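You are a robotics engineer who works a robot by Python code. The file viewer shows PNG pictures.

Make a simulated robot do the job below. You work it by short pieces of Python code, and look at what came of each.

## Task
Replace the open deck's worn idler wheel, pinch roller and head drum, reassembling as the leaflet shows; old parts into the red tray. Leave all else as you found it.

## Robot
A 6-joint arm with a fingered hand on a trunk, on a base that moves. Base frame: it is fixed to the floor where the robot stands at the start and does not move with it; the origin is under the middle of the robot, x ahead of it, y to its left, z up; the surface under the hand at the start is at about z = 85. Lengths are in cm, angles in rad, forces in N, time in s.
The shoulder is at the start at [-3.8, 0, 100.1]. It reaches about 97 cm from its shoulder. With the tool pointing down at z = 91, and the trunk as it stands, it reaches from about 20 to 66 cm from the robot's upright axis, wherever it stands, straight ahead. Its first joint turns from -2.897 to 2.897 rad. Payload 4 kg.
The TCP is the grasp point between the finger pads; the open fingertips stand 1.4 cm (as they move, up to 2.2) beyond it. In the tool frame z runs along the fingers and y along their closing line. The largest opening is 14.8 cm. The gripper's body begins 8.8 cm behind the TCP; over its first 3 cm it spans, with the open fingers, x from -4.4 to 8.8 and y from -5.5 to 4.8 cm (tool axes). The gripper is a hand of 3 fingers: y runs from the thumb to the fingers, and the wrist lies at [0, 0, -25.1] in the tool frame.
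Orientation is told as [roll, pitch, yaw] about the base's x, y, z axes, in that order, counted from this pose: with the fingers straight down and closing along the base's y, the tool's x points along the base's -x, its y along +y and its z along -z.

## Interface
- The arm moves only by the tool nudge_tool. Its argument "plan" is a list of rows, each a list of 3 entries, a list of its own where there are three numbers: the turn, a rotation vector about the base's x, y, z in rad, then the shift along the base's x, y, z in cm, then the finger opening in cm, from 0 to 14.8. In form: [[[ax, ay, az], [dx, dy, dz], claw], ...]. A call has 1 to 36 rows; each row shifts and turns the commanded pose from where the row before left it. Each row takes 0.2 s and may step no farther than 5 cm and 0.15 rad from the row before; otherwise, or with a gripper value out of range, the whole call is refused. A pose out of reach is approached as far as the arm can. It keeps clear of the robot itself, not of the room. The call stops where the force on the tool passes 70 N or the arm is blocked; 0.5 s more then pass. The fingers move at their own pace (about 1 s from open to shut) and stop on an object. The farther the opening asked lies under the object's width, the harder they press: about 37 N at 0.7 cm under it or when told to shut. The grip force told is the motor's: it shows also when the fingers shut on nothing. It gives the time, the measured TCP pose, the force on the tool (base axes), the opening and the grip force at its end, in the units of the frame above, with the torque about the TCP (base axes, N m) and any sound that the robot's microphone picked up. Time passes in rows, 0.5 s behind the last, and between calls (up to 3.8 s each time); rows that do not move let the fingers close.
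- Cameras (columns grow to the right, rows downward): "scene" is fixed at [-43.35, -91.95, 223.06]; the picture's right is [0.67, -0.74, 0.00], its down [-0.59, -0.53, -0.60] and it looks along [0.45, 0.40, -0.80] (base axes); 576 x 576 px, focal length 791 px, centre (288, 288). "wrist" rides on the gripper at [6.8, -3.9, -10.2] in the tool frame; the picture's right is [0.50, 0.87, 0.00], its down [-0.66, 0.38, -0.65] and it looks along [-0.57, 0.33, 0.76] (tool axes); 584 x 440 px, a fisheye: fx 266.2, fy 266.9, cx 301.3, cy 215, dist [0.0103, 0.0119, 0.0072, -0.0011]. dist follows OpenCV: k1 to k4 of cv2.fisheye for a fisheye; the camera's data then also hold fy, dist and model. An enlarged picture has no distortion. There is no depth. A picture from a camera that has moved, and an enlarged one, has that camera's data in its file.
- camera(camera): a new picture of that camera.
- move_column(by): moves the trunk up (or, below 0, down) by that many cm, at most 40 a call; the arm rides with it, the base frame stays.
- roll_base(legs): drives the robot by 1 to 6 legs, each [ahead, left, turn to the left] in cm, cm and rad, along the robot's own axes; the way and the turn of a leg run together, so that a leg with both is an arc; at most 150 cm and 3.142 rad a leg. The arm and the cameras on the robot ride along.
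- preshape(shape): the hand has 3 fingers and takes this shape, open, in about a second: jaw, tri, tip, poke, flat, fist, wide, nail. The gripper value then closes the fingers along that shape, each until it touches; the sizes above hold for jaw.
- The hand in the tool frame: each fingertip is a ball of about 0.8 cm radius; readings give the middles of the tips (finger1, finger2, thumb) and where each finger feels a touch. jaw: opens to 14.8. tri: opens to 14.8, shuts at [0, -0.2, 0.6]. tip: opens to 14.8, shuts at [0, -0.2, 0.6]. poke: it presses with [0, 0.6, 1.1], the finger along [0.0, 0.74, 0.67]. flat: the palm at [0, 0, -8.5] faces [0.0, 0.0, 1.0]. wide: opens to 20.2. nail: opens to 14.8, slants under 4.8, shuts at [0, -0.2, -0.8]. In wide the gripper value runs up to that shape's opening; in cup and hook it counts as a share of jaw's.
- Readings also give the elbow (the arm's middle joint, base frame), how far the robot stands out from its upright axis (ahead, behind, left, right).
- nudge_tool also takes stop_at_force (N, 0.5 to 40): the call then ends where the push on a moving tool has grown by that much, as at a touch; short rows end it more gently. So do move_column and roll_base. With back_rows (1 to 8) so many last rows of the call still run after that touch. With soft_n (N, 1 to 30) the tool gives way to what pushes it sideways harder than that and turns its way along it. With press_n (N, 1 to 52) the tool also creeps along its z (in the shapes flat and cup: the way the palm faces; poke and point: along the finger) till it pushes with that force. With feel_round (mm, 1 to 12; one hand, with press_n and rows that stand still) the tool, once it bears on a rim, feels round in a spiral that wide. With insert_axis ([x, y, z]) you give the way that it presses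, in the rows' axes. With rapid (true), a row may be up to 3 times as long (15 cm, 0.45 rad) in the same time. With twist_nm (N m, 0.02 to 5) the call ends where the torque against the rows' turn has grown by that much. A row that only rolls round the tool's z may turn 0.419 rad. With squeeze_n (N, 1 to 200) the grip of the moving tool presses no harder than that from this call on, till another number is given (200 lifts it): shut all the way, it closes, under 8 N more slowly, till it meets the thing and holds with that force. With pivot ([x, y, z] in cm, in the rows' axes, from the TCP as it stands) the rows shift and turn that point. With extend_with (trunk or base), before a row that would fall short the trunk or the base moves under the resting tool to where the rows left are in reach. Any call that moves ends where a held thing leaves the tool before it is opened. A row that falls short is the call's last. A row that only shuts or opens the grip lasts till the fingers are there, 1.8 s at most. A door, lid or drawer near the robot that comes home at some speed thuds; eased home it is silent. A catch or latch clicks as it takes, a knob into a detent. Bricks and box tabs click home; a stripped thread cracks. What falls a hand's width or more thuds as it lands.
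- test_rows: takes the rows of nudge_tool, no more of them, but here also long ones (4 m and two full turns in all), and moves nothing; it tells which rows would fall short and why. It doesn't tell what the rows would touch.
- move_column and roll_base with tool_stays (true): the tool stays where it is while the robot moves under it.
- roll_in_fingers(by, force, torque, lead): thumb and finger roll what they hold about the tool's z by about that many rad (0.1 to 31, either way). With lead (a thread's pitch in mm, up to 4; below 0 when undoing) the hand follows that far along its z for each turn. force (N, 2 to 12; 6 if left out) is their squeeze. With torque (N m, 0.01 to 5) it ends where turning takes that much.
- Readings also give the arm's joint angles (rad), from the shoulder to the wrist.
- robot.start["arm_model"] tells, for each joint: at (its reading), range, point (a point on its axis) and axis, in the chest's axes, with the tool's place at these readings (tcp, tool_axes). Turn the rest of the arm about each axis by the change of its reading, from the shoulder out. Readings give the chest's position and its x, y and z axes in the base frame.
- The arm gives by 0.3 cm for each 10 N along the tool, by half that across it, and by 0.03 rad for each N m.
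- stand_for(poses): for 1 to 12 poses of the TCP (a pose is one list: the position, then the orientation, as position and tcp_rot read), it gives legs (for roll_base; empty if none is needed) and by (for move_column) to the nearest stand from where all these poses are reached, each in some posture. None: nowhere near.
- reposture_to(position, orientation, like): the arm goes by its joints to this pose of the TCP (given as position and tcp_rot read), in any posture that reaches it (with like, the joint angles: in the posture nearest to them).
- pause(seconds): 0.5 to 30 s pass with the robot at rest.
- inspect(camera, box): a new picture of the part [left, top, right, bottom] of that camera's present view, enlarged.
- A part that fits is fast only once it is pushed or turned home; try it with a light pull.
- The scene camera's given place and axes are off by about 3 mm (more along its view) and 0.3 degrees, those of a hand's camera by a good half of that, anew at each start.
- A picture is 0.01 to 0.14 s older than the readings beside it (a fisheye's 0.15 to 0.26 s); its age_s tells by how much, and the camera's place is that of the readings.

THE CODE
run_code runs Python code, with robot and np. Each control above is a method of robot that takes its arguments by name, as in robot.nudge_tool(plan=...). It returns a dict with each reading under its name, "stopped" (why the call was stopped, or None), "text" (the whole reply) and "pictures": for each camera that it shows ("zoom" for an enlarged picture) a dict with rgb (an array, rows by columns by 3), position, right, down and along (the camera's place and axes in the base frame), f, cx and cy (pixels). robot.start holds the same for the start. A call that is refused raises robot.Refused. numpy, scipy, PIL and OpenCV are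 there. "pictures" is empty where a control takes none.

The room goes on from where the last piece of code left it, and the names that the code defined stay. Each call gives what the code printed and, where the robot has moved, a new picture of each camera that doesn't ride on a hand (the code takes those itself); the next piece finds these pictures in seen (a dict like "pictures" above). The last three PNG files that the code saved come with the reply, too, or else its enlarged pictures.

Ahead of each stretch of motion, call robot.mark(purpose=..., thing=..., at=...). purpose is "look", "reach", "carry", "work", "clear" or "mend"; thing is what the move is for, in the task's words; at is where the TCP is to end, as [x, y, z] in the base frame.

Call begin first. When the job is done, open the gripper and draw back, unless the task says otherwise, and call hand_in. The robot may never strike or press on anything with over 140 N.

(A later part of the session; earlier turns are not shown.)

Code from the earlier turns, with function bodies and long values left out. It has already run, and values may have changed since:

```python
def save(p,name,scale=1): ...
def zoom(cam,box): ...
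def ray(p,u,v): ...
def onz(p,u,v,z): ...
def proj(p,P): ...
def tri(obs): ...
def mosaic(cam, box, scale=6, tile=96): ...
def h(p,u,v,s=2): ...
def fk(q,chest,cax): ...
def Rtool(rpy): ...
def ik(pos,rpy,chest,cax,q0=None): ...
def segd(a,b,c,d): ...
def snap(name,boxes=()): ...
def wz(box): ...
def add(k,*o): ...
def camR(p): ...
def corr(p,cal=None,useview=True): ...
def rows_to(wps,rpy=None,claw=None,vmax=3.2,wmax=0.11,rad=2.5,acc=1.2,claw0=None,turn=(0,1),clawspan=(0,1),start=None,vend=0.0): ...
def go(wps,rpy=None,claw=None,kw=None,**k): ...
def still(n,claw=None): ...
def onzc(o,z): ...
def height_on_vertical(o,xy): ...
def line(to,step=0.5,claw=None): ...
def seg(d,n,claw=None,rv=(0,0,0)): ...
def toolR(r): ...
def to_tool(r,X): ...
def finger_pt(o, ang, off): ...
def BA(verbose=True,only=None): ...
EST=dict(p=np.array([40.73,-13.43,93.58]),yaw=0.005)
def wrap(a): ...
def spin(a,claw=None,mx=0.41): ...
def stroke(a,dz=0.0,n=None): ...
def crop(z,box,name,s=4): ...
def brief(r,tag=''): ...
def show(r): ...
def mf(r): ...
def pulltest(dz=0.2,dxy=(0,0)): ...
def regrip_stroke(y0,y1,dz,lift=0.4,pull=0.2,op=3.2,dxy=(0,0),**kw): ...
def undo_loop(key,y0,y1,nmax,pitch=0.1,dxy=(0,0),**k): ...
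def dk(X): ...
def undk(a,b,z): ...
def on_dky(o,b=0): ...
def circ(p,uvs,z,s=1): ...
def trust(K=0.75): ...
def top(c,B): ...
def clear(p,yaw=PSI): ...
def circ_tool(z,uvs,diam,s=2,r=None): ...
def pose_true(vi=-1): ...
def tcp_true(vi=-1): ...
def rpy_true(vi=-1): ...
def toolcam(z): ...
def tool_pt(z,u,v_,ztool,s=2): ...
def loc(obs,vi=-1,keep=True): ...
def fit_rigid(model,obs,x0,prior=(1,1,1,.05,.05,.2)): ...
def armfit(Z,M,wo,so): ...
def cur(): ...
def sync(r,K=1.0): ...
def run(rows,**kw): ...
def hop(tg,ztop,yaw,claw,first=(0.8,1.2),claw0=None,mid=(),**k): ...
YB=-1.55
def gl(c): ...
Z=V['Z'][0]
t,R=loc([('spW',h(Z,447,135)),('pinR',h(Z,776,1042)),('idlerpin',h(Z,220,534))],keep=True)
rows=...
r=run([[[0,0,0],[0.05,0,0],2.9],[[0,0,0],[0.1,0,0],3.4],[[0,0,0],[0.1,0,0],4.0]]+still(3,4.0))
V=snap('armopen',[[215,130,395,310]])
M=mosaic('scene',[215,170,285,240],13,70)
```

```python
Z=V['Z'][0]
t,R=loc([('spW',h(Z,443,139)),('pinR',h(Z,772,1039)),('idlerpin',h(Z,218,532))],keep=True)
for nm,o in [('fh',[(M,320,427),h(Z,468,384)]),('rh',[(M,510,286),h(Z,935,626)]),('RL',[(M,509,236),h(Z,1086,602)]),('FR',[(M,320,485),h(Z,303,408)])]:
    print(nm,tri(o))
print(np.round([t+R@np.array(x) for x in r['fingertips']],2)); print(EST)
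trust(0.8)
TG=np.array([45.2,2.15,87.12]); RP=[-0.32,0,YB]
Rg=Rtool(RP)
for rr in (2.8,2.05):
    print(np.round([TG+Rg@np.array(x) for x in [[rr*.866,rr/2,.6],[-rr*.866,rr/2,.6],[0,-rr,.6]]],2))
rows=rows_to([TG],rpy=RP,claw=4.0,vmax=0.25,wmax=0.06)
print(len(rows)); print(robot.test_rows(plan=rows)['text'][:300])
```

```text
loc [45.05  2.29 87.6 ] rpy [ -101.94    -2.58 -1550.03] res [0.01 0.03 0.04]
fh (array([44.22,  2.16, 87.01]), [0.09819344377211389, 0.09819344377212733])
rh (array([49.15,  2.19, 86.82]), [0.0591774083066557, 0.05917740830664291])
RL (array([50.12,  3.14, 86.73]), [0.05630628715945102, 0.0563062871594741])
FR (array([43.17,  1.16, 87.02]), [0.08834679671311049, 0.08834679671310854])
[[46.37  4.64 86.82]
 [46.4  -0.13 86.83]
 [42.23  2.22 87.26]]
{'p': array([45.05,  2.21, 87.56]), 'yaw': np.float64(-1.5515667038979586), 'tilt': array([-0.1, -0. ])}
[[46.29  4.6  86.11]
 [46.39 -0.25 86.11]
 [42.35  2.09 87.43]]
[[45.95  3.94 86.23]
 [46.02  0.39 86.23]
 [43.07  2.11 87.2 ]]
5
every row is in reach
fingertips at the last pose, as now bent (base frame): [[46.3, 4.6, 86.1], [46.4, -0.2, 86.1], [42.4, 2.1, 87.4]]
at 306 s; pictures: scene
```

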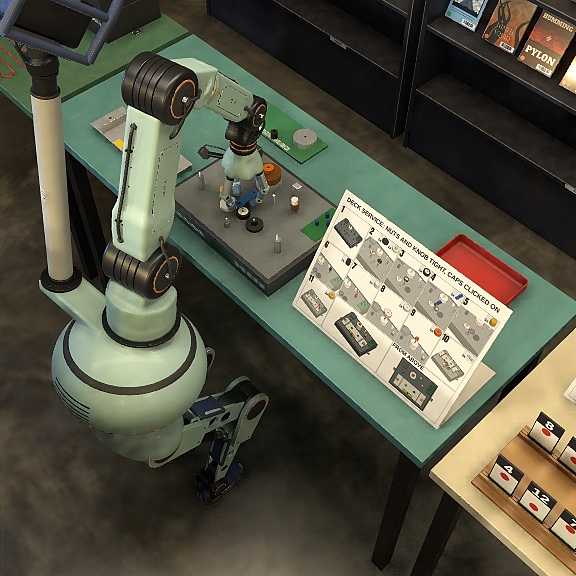

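```python
TG=np.array([45.2,2.18,87.17]); RP=[-0.31,0,YB]
rows=rows_to([TG],rpy=RP,claw=4.0,vmax=0.25,wmax=0.06)
r=run(rows,stop_at_force=3)
if not r['stopped']:
    r=run(still(1,3.6)+still(1,3.2)+still(1,2.8)+still(2,2.8),squeeze_n=3)
V=snap('armgrip2',[[215,130,395,310]]); save(V['Z'][0],'z.png',2)
M=mosaic('scene',[215,170,285,240],13,70); save(M,'m.png')
```

```text
t 307.4 pos [45.11, 2.2, 87.2] rot [-0.302, 0.0, -1.549] F [0.1, -0.4, 0.5] T [-0.01, -0.05, 0.01] w 4.12 g 0.2 stop None
    fingertips: [[2.33, 1.44, 0.63], [-2.44, 1.37, 0.64], [-0.01, -2.78, 0.62]]
    joints allow a turn about the tool's z of: [2.793, -3.142]
t 309.5 pos [45.13, 2.19, 87.19] rot [-0.302, 0.0, -1.549] F [0.9, 0.5, 0.5] T [0.01, 0.0, 0.0] w 2.89 g 0.1 stop None
    mean force: [0.01, -0.16, -0.11]
    fingertips: [[1.91, 1.06, 0.56], [-1.85, 1.13, 0.57], [-0.01, -2.25, 0.65]]
    joints allow a turn about the tool's z of: [2.793, -3.142]
at 310 s; pictures: scene, z.png, m.png
```

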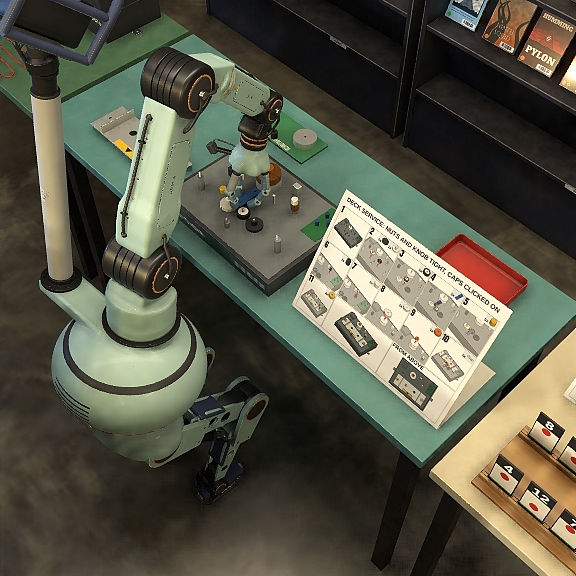

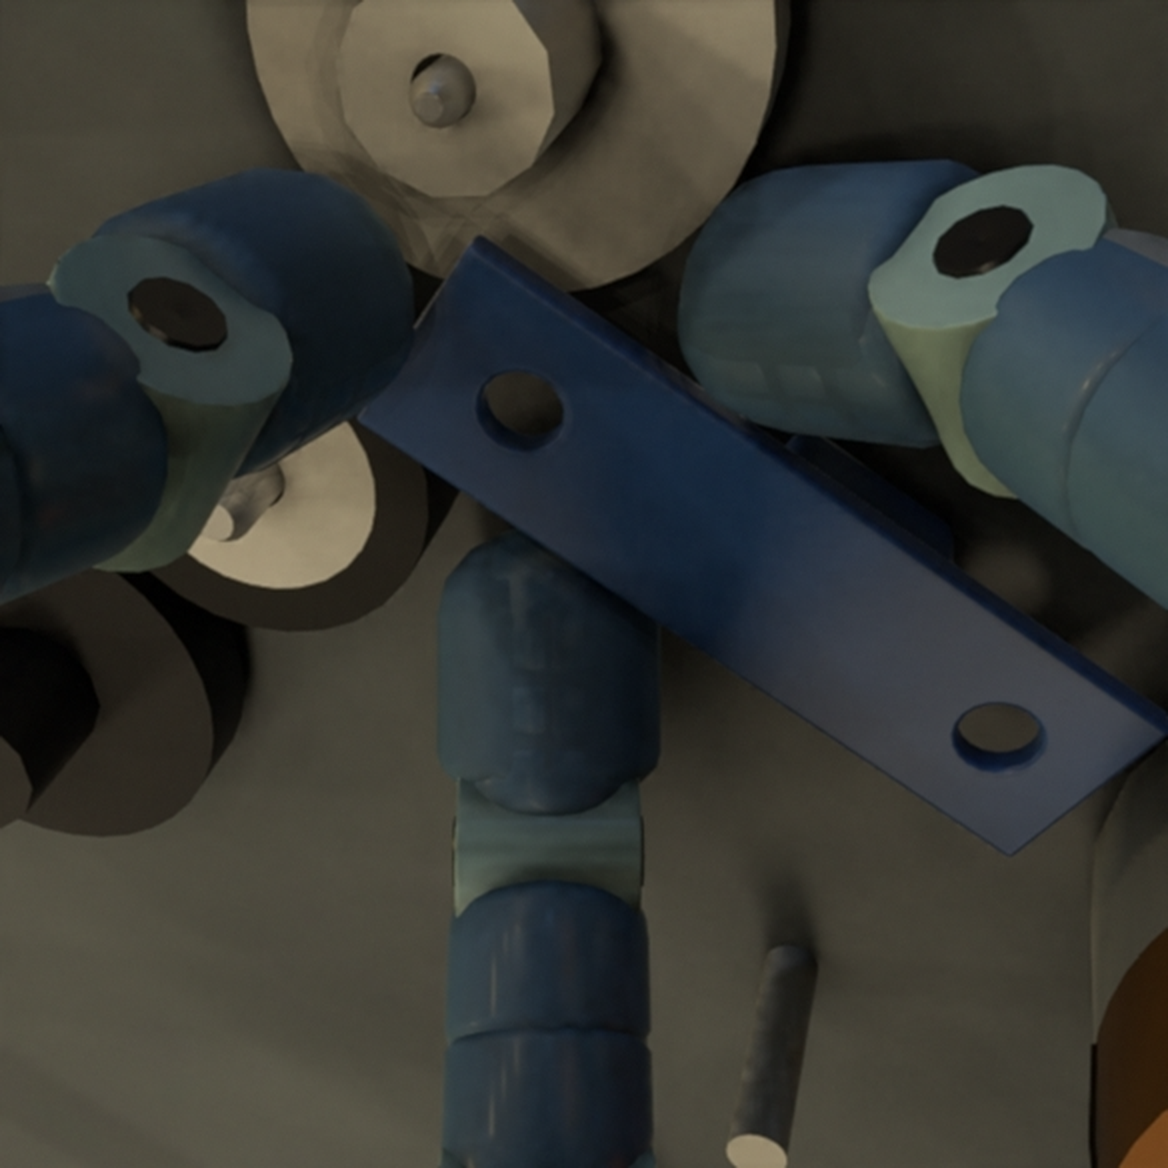

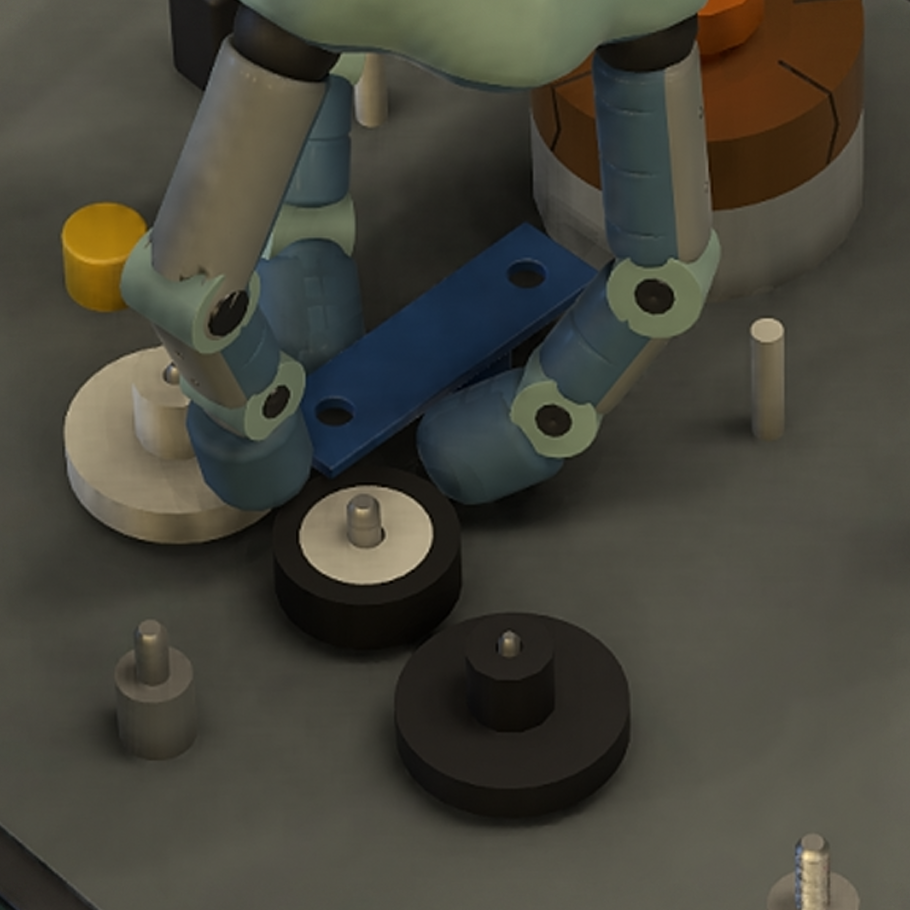

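```python
r=run(still(1,2.45)+still(2,2.45),squeeze_n=3)
if 'touch' not in r['text'] or r['grasp_force']<1.5:
    r=run(still(1,2.1)+still(2,2.1),squeeze_n=3)
V=snap('armgrip3',[[215,130,395,310]]); save(V['Z'][0],'z.png',2)
M=mosaic('scene',[215,170,285,240],13,70); save(M,'m.png')
```

```text
t 310.7 pos [45.13, 2.19, 87.19] rot [-0.302, 0.0, -1.549] F [0.5, 0.3, -0.1] T [0.02, -0.01, 0.01] w 2.74 g 2.4 stop None
    mean force: [0.24, 0.08, 0.22]
    fingertips: [[1.67, 1.06, 0.55], [-1.7, 0.92, 0.48], [-0.02, -1.88, 0.51]]
    touch: [[0.99, 0.86, 0.44], [-1.1, 0.92, 0.44], [-0.07, -1.23, 0.85]]
    joints allow a turn about the tool's z of: [2.793, -3.142]
at 311 s; pictures: scene, z.png, m.png
```

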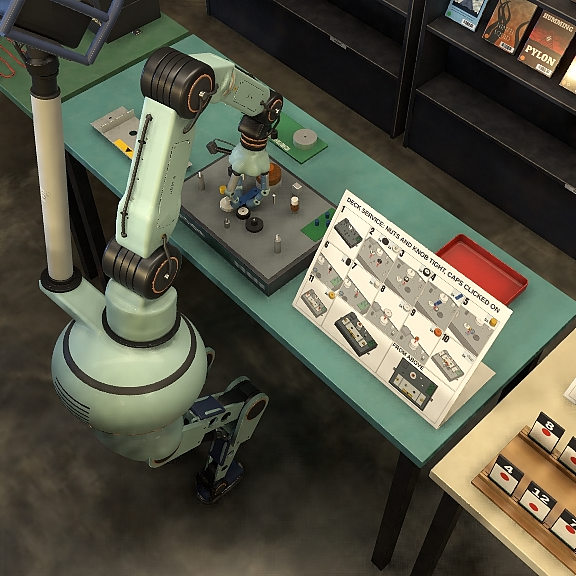

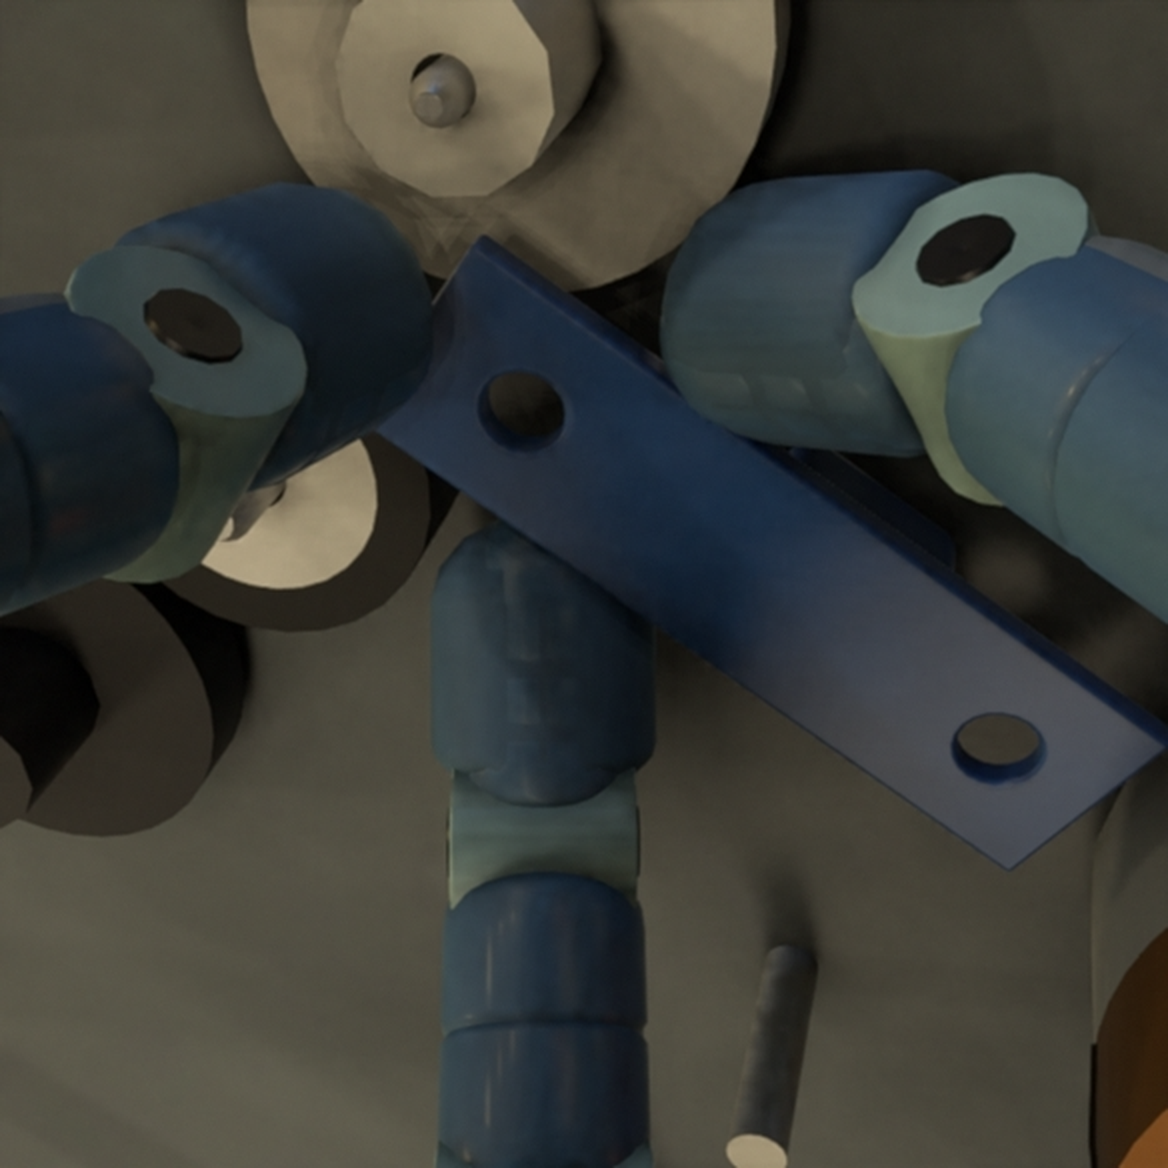

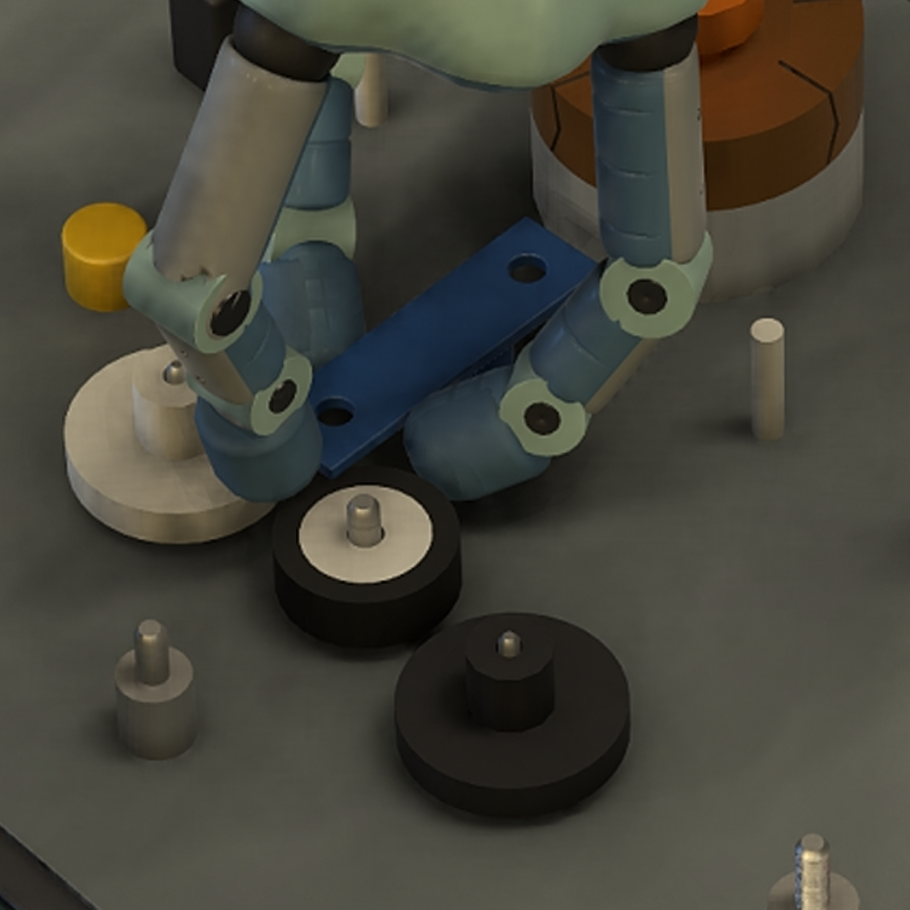

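```python
robot.mark(purpose='mend',thing='blue arm: lift out',at=[45.1,2.2,88.3])
r=run(seg([0,0,0.3],1,2.45)+seg([-0.05,0,0.9],2,2.45)+still(2,2.45))
V=snap('armlift',[[215,130,395,310]]); save(V['Z'][0],'z.png',2)
M=mosaic('scene',[215,170,285,240],13,70); save(M,'m.png')
```

```text
t 312.1 pos [45.19, 2.08, 88.49] rot [-0.302, 0.0, -1.549] F [-0.2, 0.3, -0.2] T [-0.02, 0.01, 0.0] w 2.67 g 3.0 stop None
    mean force: [-0.15, -0.04, -0.37]
    fingertips: [[1.63, 0.88, 0.51], [-1.61, 0.81, 0.56], [0.0, -1.81, 0.47]]
    touch: [[1.03, 0.85, 0.53], [-1.04, 0.82, 0.41], -]
    joints allow a turn about the tool's z of: [2.793, -3.142]
at 312 s; pictures: scene, z.png, m.png
```

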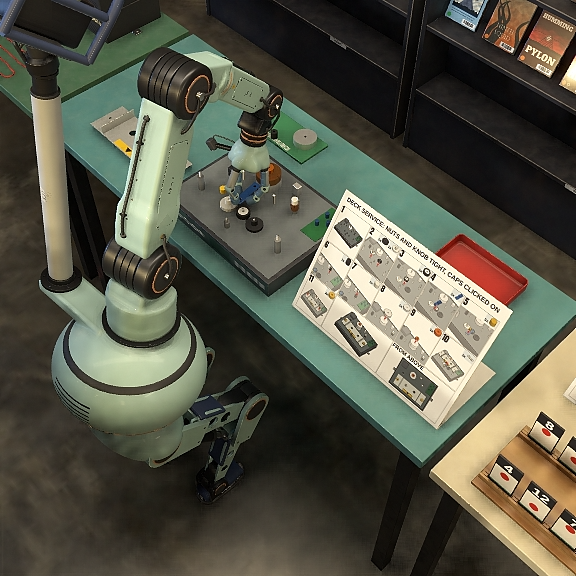

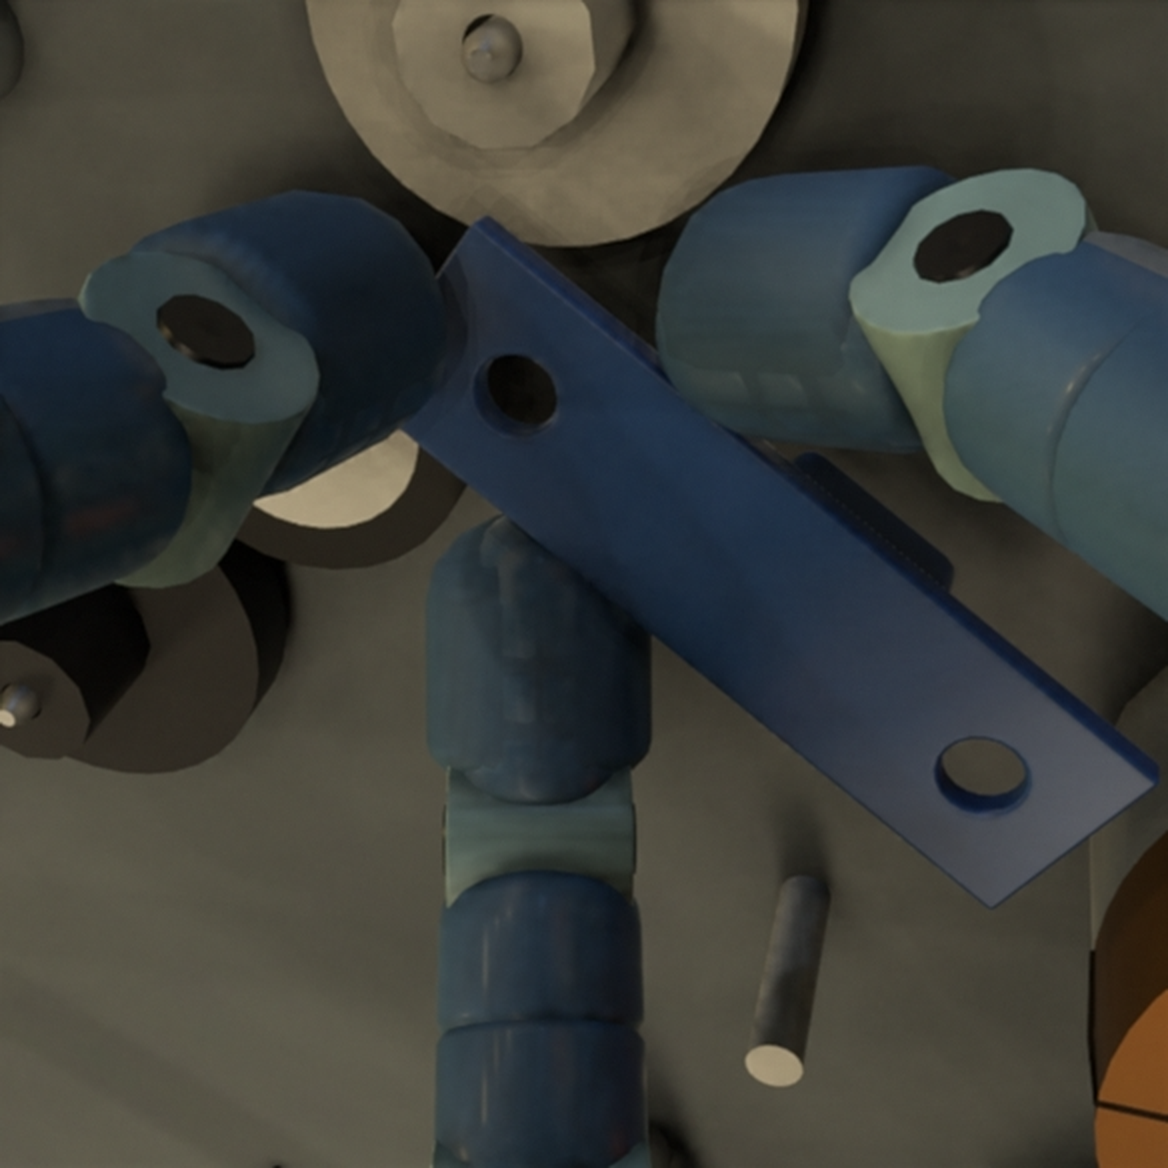

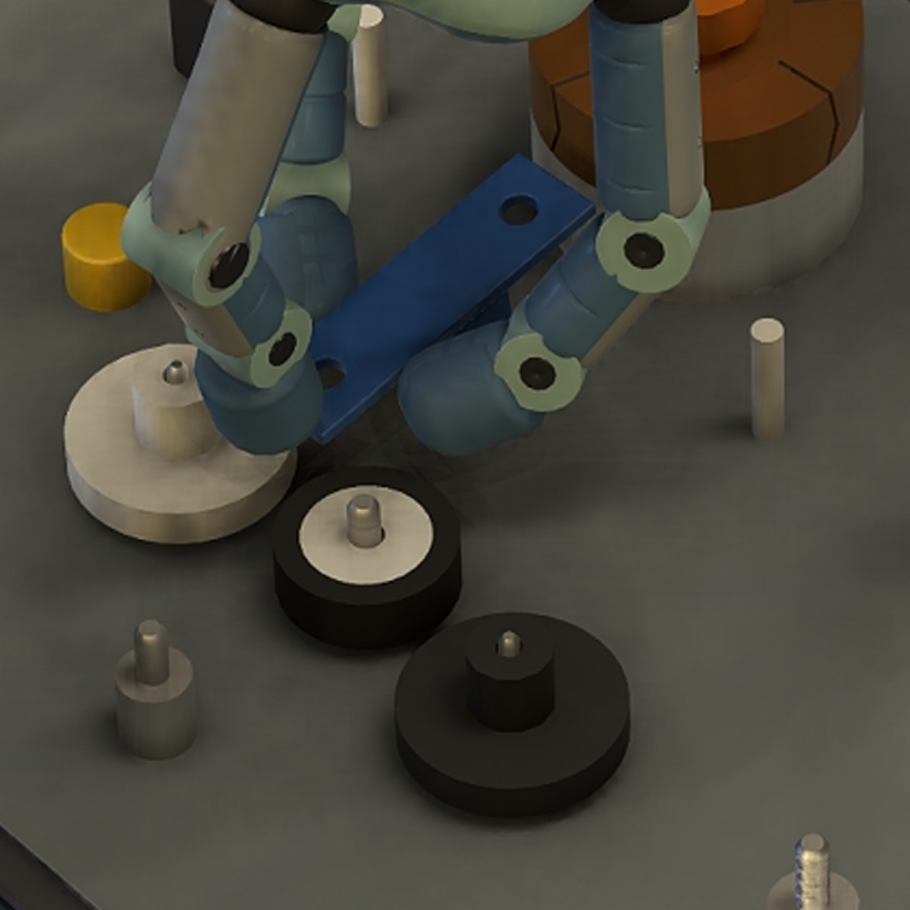

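```python
robot.mark(purpose='mend',thing='blue arm: to the free table to turn it over',at=[69.3,-9,81.9])
rows=rows_to([[45.0,2.0,92.2],[50,-3.5,92.3],[60,-6.5,92.3],[69.3,-9,89.5],[69.3,-9,82.6]],rpy=[-0.31,0,YB],claw=2.45,vmax=2.6,acc=0.6,rad=[1.5,3,4,3])
print(len(rows))
r=run(rows+still(1,2.45))
V=snap('armtable',[[215,130,395,310]]); save(V['Z'][0],'z.png',2)
M=mosaic('scene',[310,150,380,220],13,70); save(M,'m.png')
```

```text
19
t 316.2 pos [69.37, -8.99, 82.51] rot [-0.312, 0.0, -1.55] F [-1.0, -0.2, -0.5] T [0.01, 0.0, -0.05] w 2.67 g 3.2 stop None
    fingertips: [[1.63, 0.88, 0.51], [-1.61, 0.81, 0.56], [0.0, -1.81, 0.47]]
    touch: [[1.02, 0.88, 0.44], [-0.97, 0.78, 0.37], -]
    joints allow a turn about the tool's z of: [2.967, -2.793]
at 316 s; pictures: scene, z.png, m.png
```

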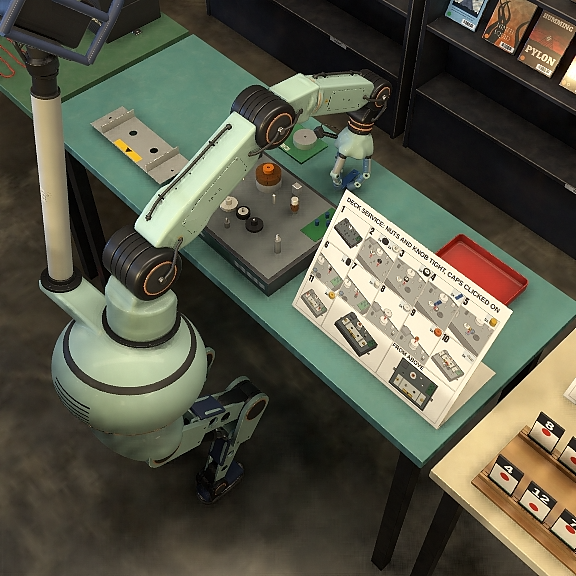

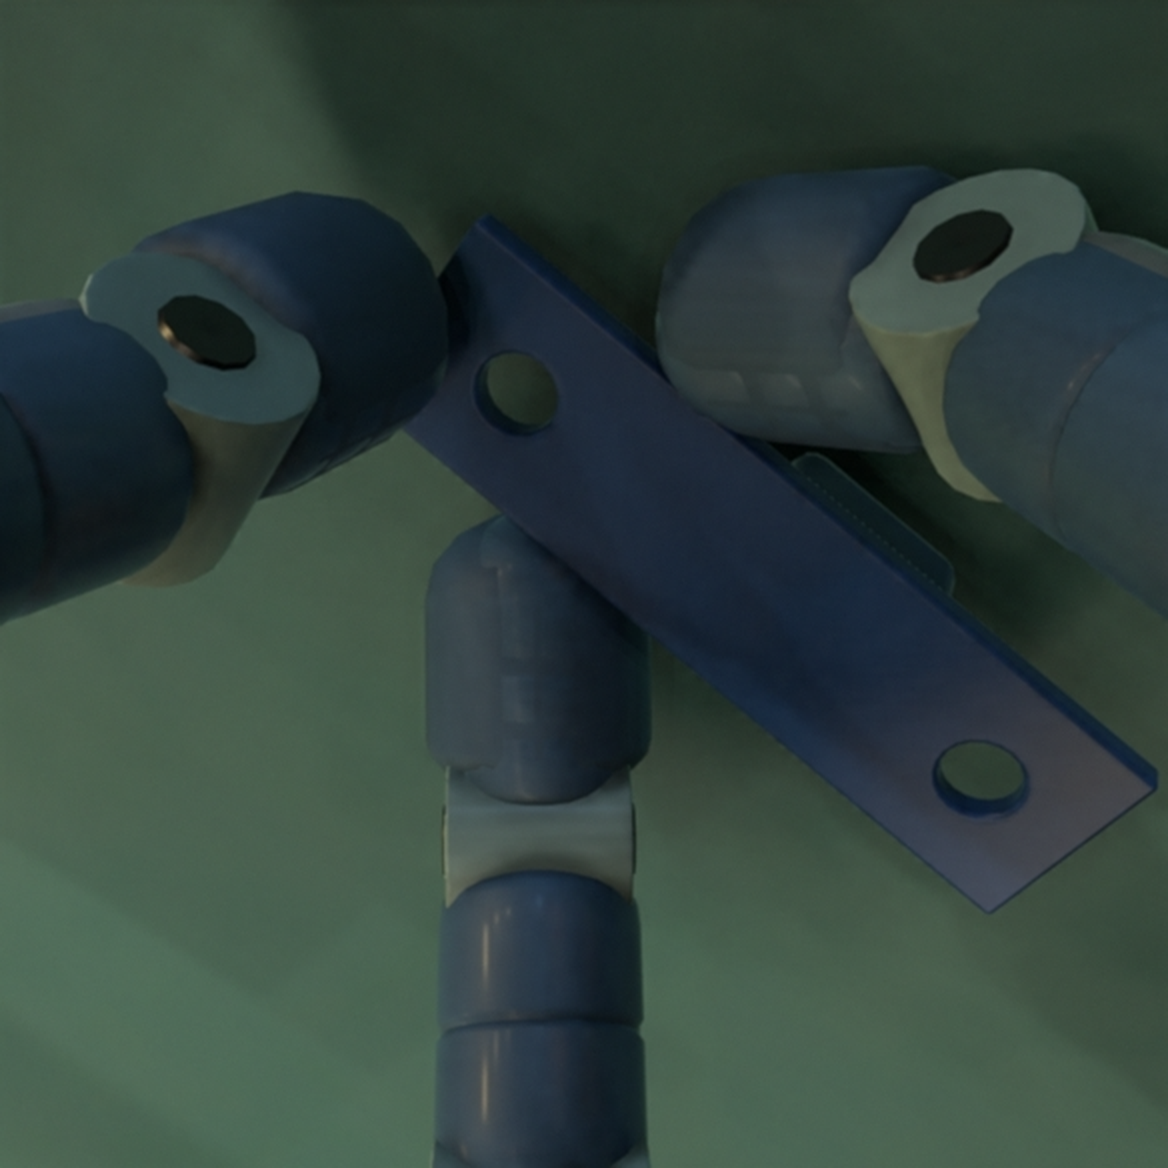

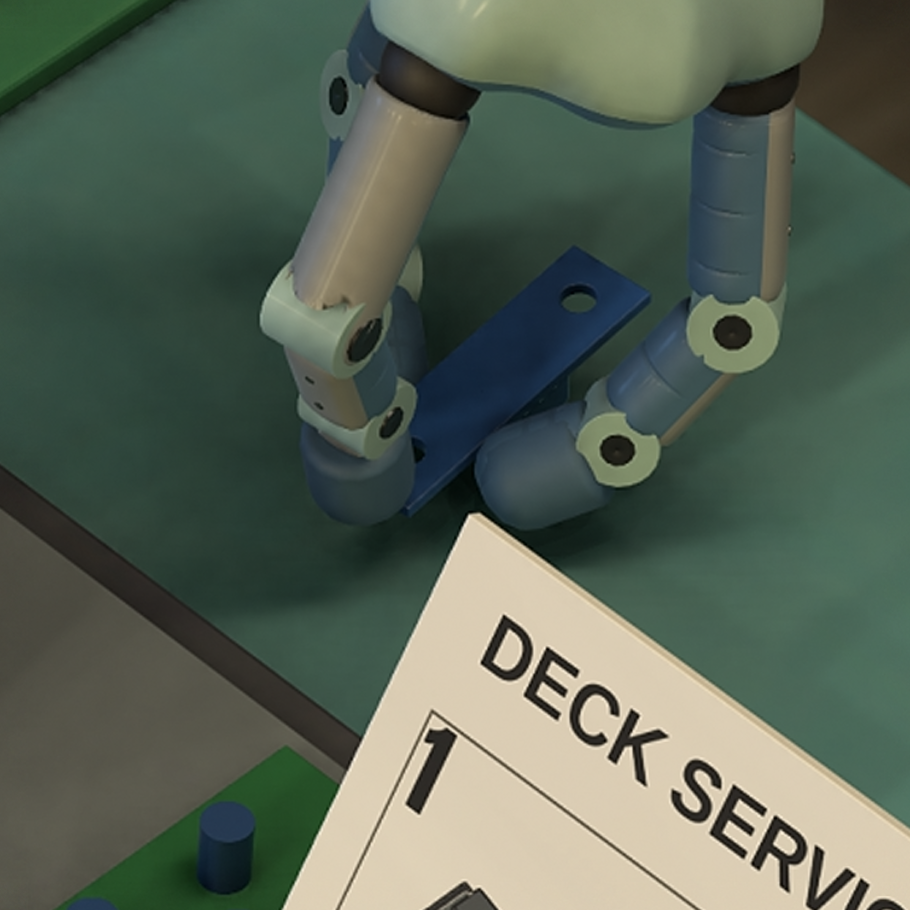

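```python
r=run(seg([0,0,-0.4],2,2.45)+seg([0,0,-0.7],7,2.45),stop_at_force=2.0)
ZT=r['position'][2]; print('touch at',ZT)
V=snap('armtable1',[[215,130,395,310]]); save(V['Z'][0],'z0.png',1)
rows=[[[0,0,0],[0,0,0.06],2.9],[[0,0,0],[0,0,0.1],3.4],[[0,0,0],[0,0,0.12],4.2],[[0,0,0],[0,0,0.12],5.0],[[0,0,0],[0,0,0.1],5.6]]+still(2,5.6)
r=run(rows)
V=snap('armtable2',[[215,130,395,310]]); save(V['Z'][0],'z.png',2)
M=mosaic('scene',[310,150,380,220],13,70); save(M,'m.png')
```

```text
t 318.2 pos [69.33, -9.01, 81.72] rot [-0.312, 0.0, -1.55] F [0.2, 0.1, 0.0] T [0.02, 0.02, 0.01] w 2.67 g 3.3 stop stopped in row 8: the held thing left the tool; the commanded pose is now the measured one
    fingertips: [[1.63, 0.88, 0.51], [-1.61, 0.81, 0.56], [0.0, -1.81, 0.47]]
    touch: [[1.01, 0.8, 0.44], [-0.98, 0.75, 0.42], -]
    joints allow a turn about the tool's z of: [2.967, -2.793]
    stopped in row 8: the held thing left the tool; the commanded pose is now the measured one
touch at 81.72
t 319.8 pos [69.33, -9.15, 82.32] rot [-0.312, 0.0, -1.55] F [-0.5, 0.4, 0.0] T [0.01, -0.03, 0.0] w 5.64 g 0.1 stop None
    mean force: [-0.24, -0.06, 0.01]
    fingertips: [[3.15, 1.76, 0.61], [-3.17, 1.83, 0.59], [-0.04, -3.7, 0.67]]
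    joints allow a turn about the tool's z of: [2.967, -2.793]
at 320 s; pictures: scene, z0.png, z.png, m.png
```

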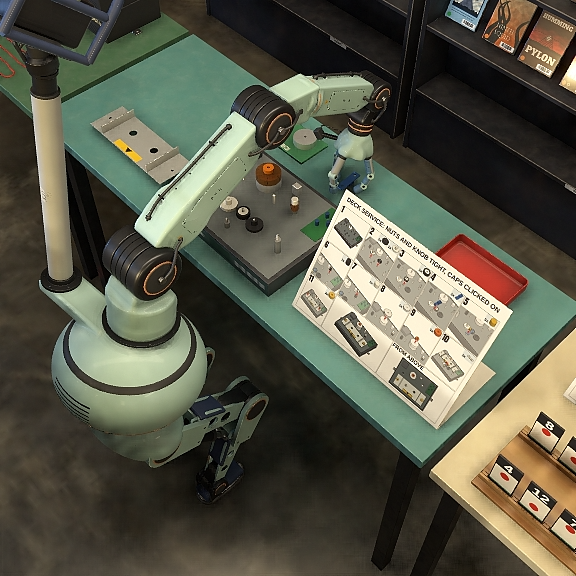

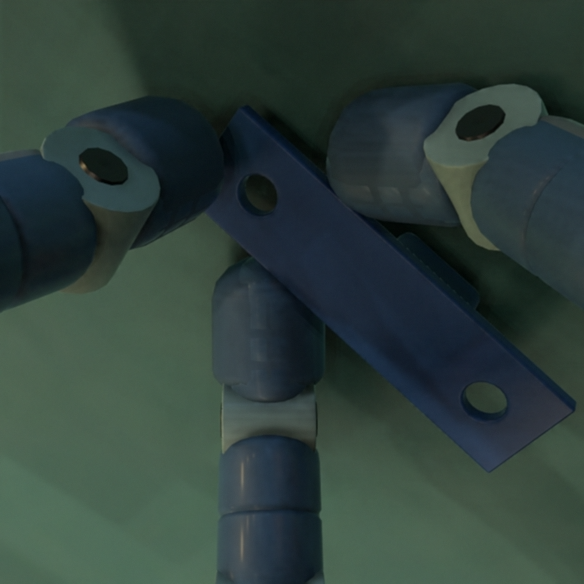

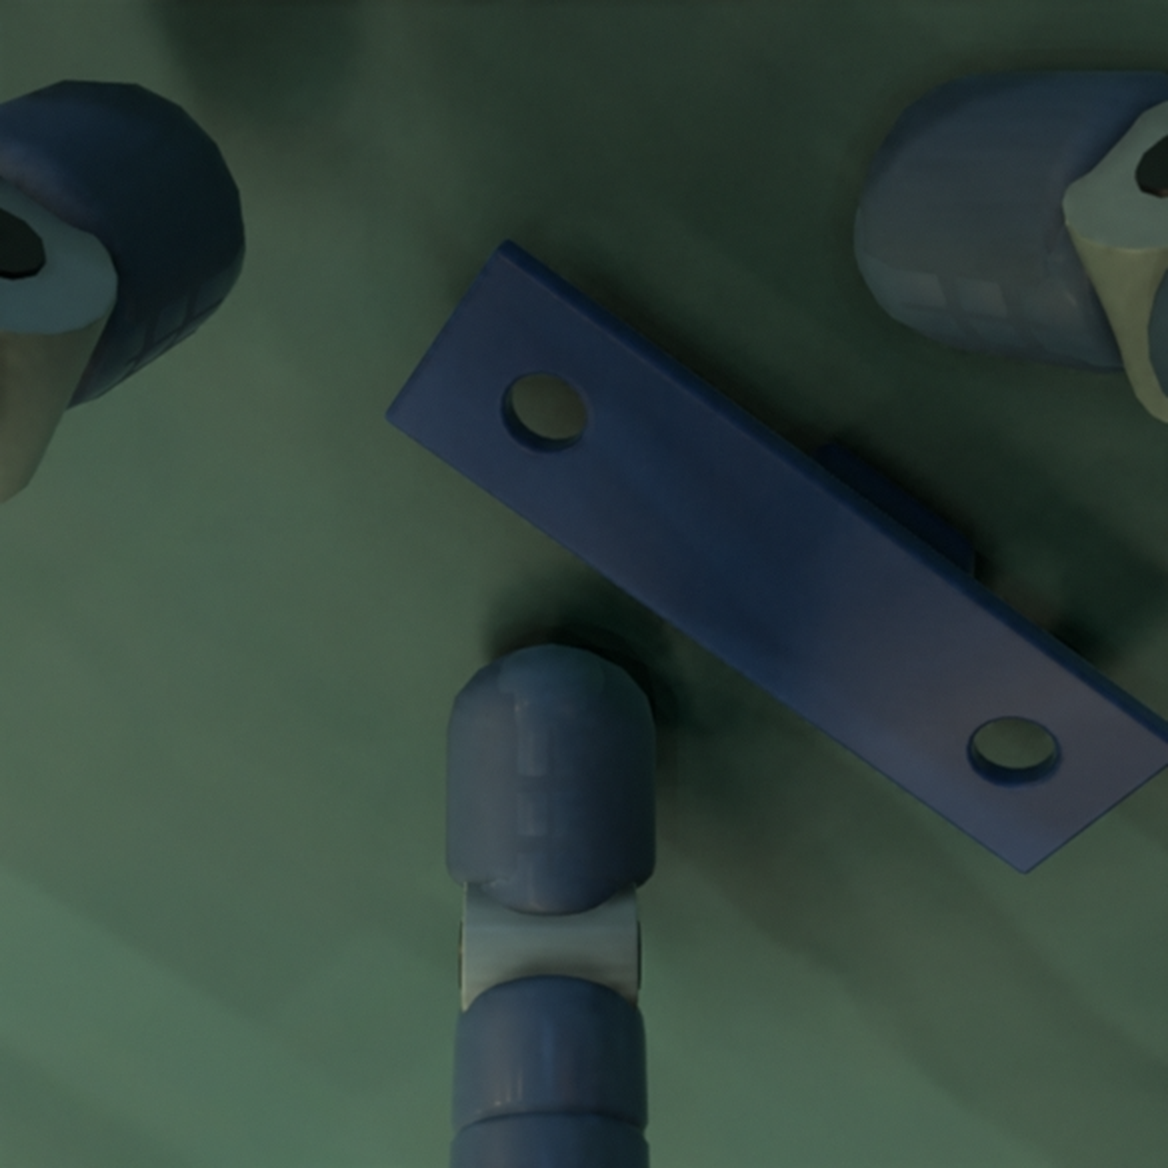

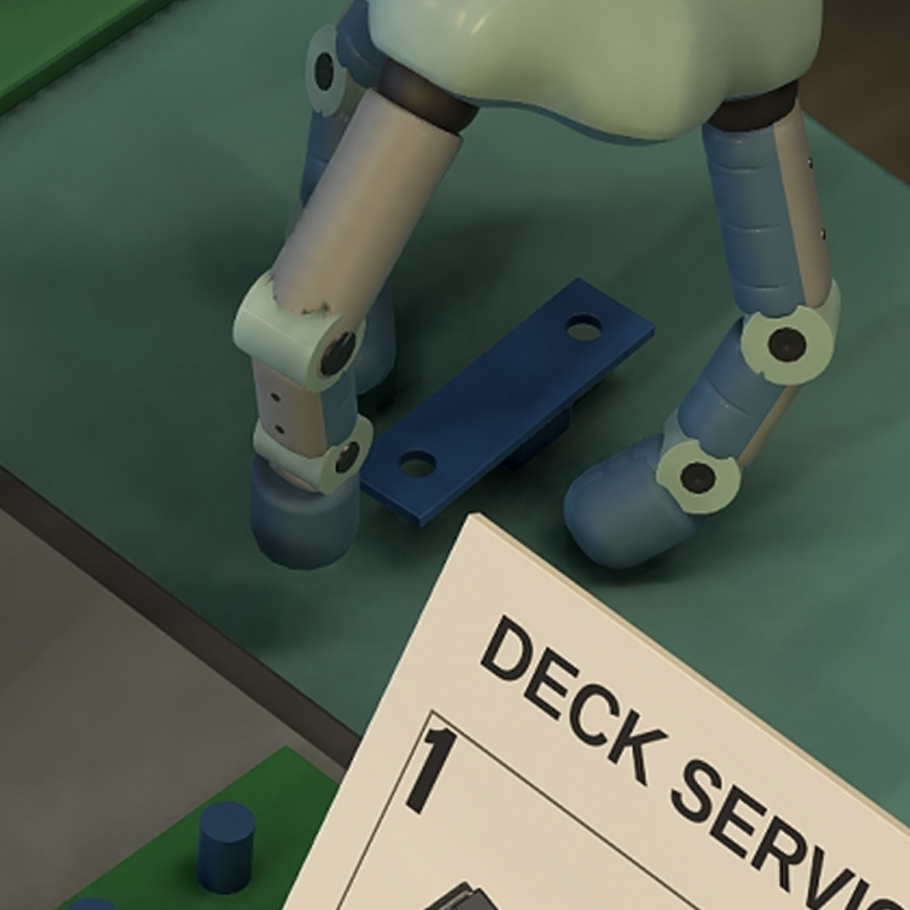

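```python
Z=V['Z'][0]
for z in (81.5,81.6,81.7):
    a_=onzc(h(Z,546,413),z); b_=onzc(h(Z,1014,752),z); print(z,np.round(a_,2),np.round(b_,2),np.linalg.norm(a_-b_), np.round(onzc((M,418,463),z),2),np.round(onzc((M,584,326),z),2))
print(tri([h(Z,546,413),(M,418,463)]),tri([h(Z,1014,752),(M,584,326)]))
t,R=pose_true(); print(t,EST)
print(np.round([t+R@np.array(x) for x in r['fingertips']],2))
```

```text
81.5 [69.17 -9.15 81.5 ] [74.29 -9.2  81.5 ] 5.118588866915551 [69.26 -8.92 81.5 ] [74.27 -8.94 81.5 ]
81.6 [69.17 -9.09 81.6 ] [74.24 -9.14 81.6 ] 5.074920180493274 [69.18 -8.98 81.6 ] [74.18 -8.99 81.6 ]
81.7 [69.17 -9.03 81.7 ] [74.2  -9.08 81.7 ] 5.03125149407097 [69.1  -9.04 81.7 ] [74.1  -9.05 81.7 ]
(array([68.96, -9.05, 81.68]), [0.17632927226148115, 0.17632927226148945]) (array([73.9 , -9.06, 81.77]), [0.17842062747020293, 0.17842062747017326])
[69.28 -9.03 82.26] {'p': array([69.33, -9.07, 82.26]), 'yaw': np.float64(-1.55), 'tilt': array([-0.31,  0.  ])}
[[ 70.7   -5.86  81.14]
 [ 70.9  -12.17  81.14]
 [ 65.55  -9.15  82.76]]
at 320 s; pictures: none, as the robot has not moved
```

```python
robot.mark(purpose='mend',thing='blue arm: tip it onto its side',at=[70.5,-6.6,82.95])
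rows=seg([1.2,0.9,0.0],3,5.6)+seg([0,0.35,0.0],1,5.6)+seg([0,0.45,0.35],2,5.6)+seg([0,0.7,0.35],3,5.6)+still(2,5.6)
r=run(rows)
V=snap('armside',[[215,130,395,310]]); save(V['Z'][0],'z.png',2)
M=mosaic('scene',[310,150,380,220],13,70); save(M,'m.png')
```

```text
t 322.1 pos [70.52, -6.7, 82.79] rot [-0.313, 0.0, -1.552] F [-0.6, 0.4, -0.3] T [0.02, -0.04, 0.01] w 5.64 g 0.1 stop None
    mean force: [0.04, -0.08, -0.22]
    fingertips: [[3.15, 1.76, 0.61], [-3.17, 1.83, 0.59], [-0.04, -3.7, 0.67]]
    joints allow a turn about the tool's z of: [2.967, -2.967]
at 322 s; pictures: scene, z.png, m.png
```

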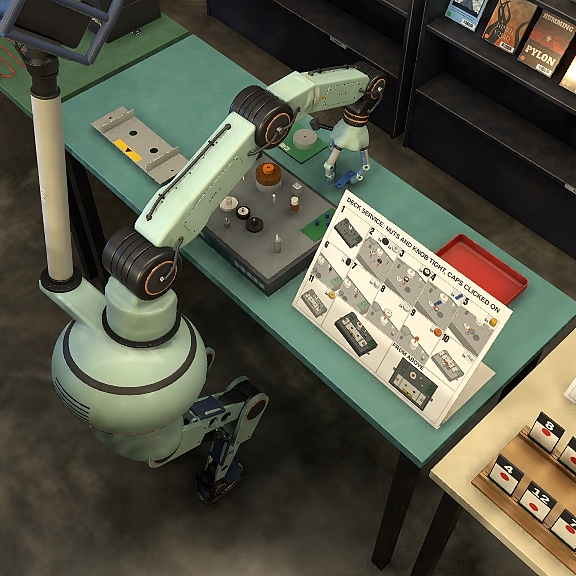

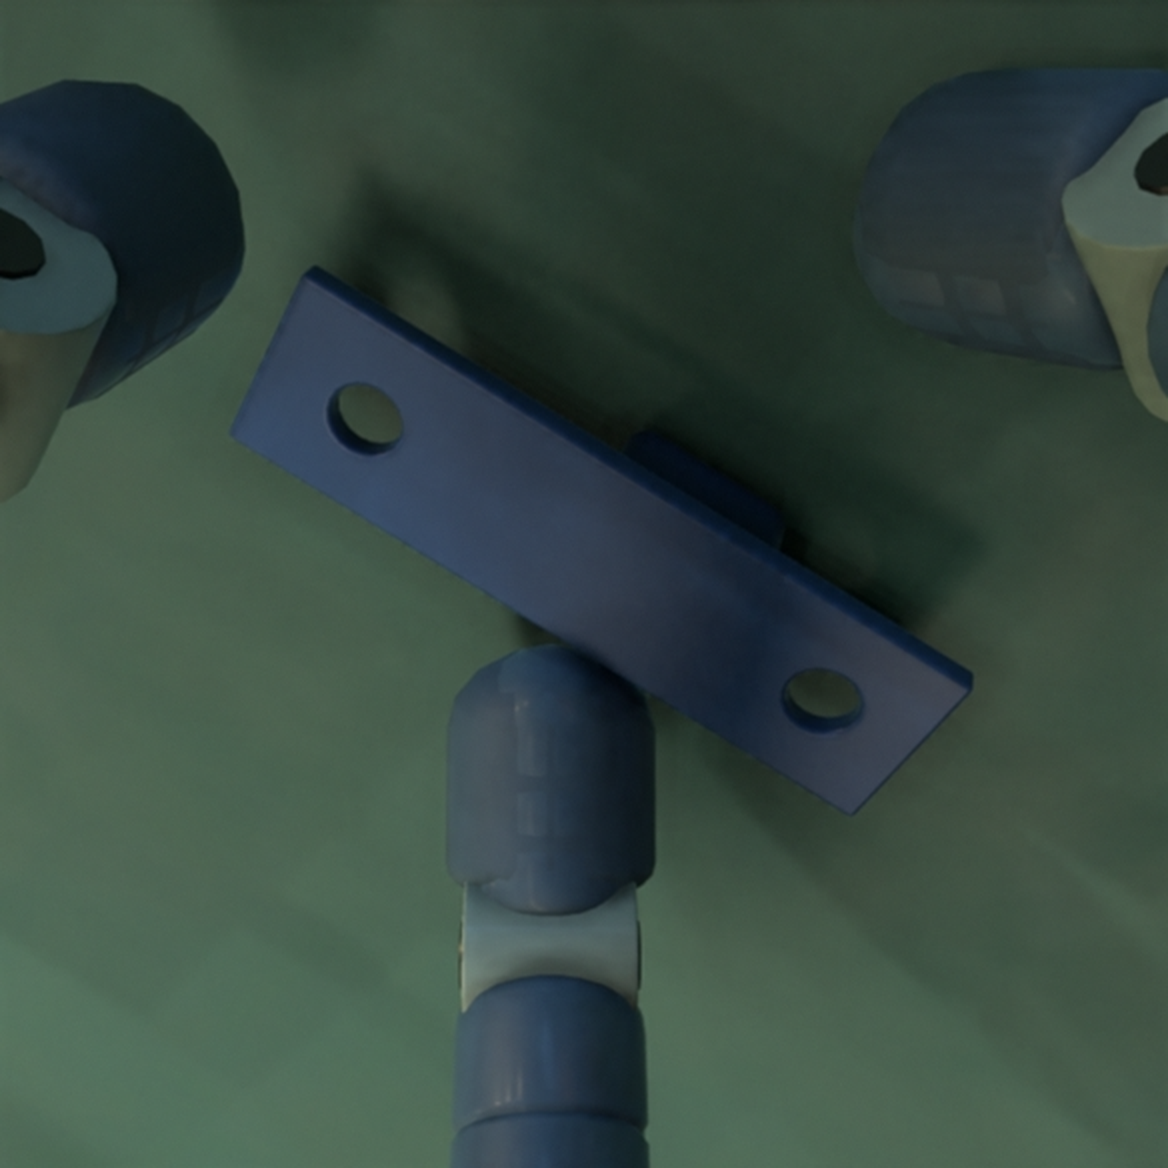

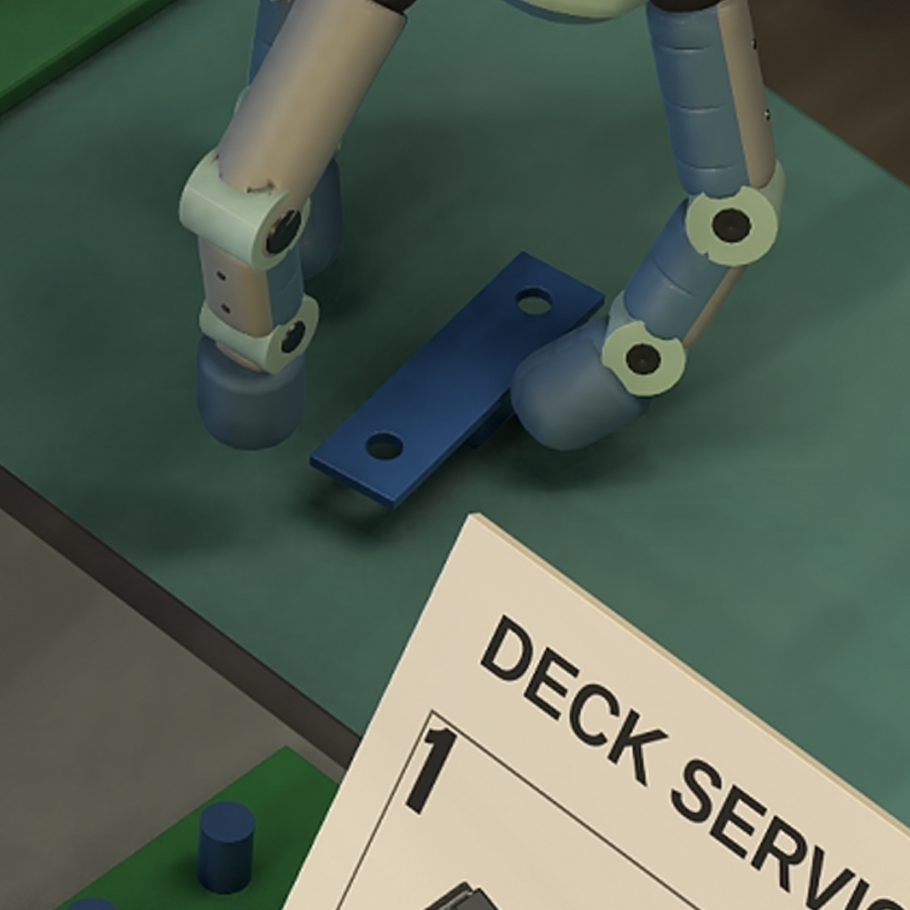

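```python
Z=V['Z'][0]
for z in (81.6,81.7,81.8):
    a_=onzc(h(Z,365,419),z); b_=onzc(h(Z,822,701),z); print(z,np.round(a_,2),np.round(b_,2),np.linalg.norm(a_-b_), np.round(onzc((M,384,446),z),2),np.round(onzc((M,534,300),z),2))
t,R=pose_true(); print(t,EST)
print(np.round([t+R@np.array(x) for x in r['fingertips']],2))
print(r['joint angles'])
```

```text
81.6 [69.06 -8.37 81.6 ] [74.1 -8.  81.6] 5.056258231568682 [69.09 -8.21 81.6 ] [74.08 -7.83 81.6 ]
81.7 [69.07 -8.3  81.7 ] [74.07 -7.94 81.7 ] 5.015121521050103 [69.01 -8.27 81.7 ] [73.99 -7.89 81.7 ]
81.8 [69.07 -8.23 81.8 ] [74.03 -7.87 81.8 ] 4.973984810531538 [68.93 -8.33 81.8 ] [73.91 -7.95 81.8 ]
[70.46 -6.72 82.94] {'p': array([70.53, -6.68, 82.89]), 'yaw': np.float64(-1.5508), 'tilt': array([-0.31,  0.  ])}
[[71.88 -3.54 81.81]
 [72.08 -9.86 81.82]
 [66.73 -6.83 83.43]]
[0.035, 0.819, 0.0, 0.949, -0.01, 1.489, -0.056]
at 322 s; pictures: none, as the robot has not moved
```

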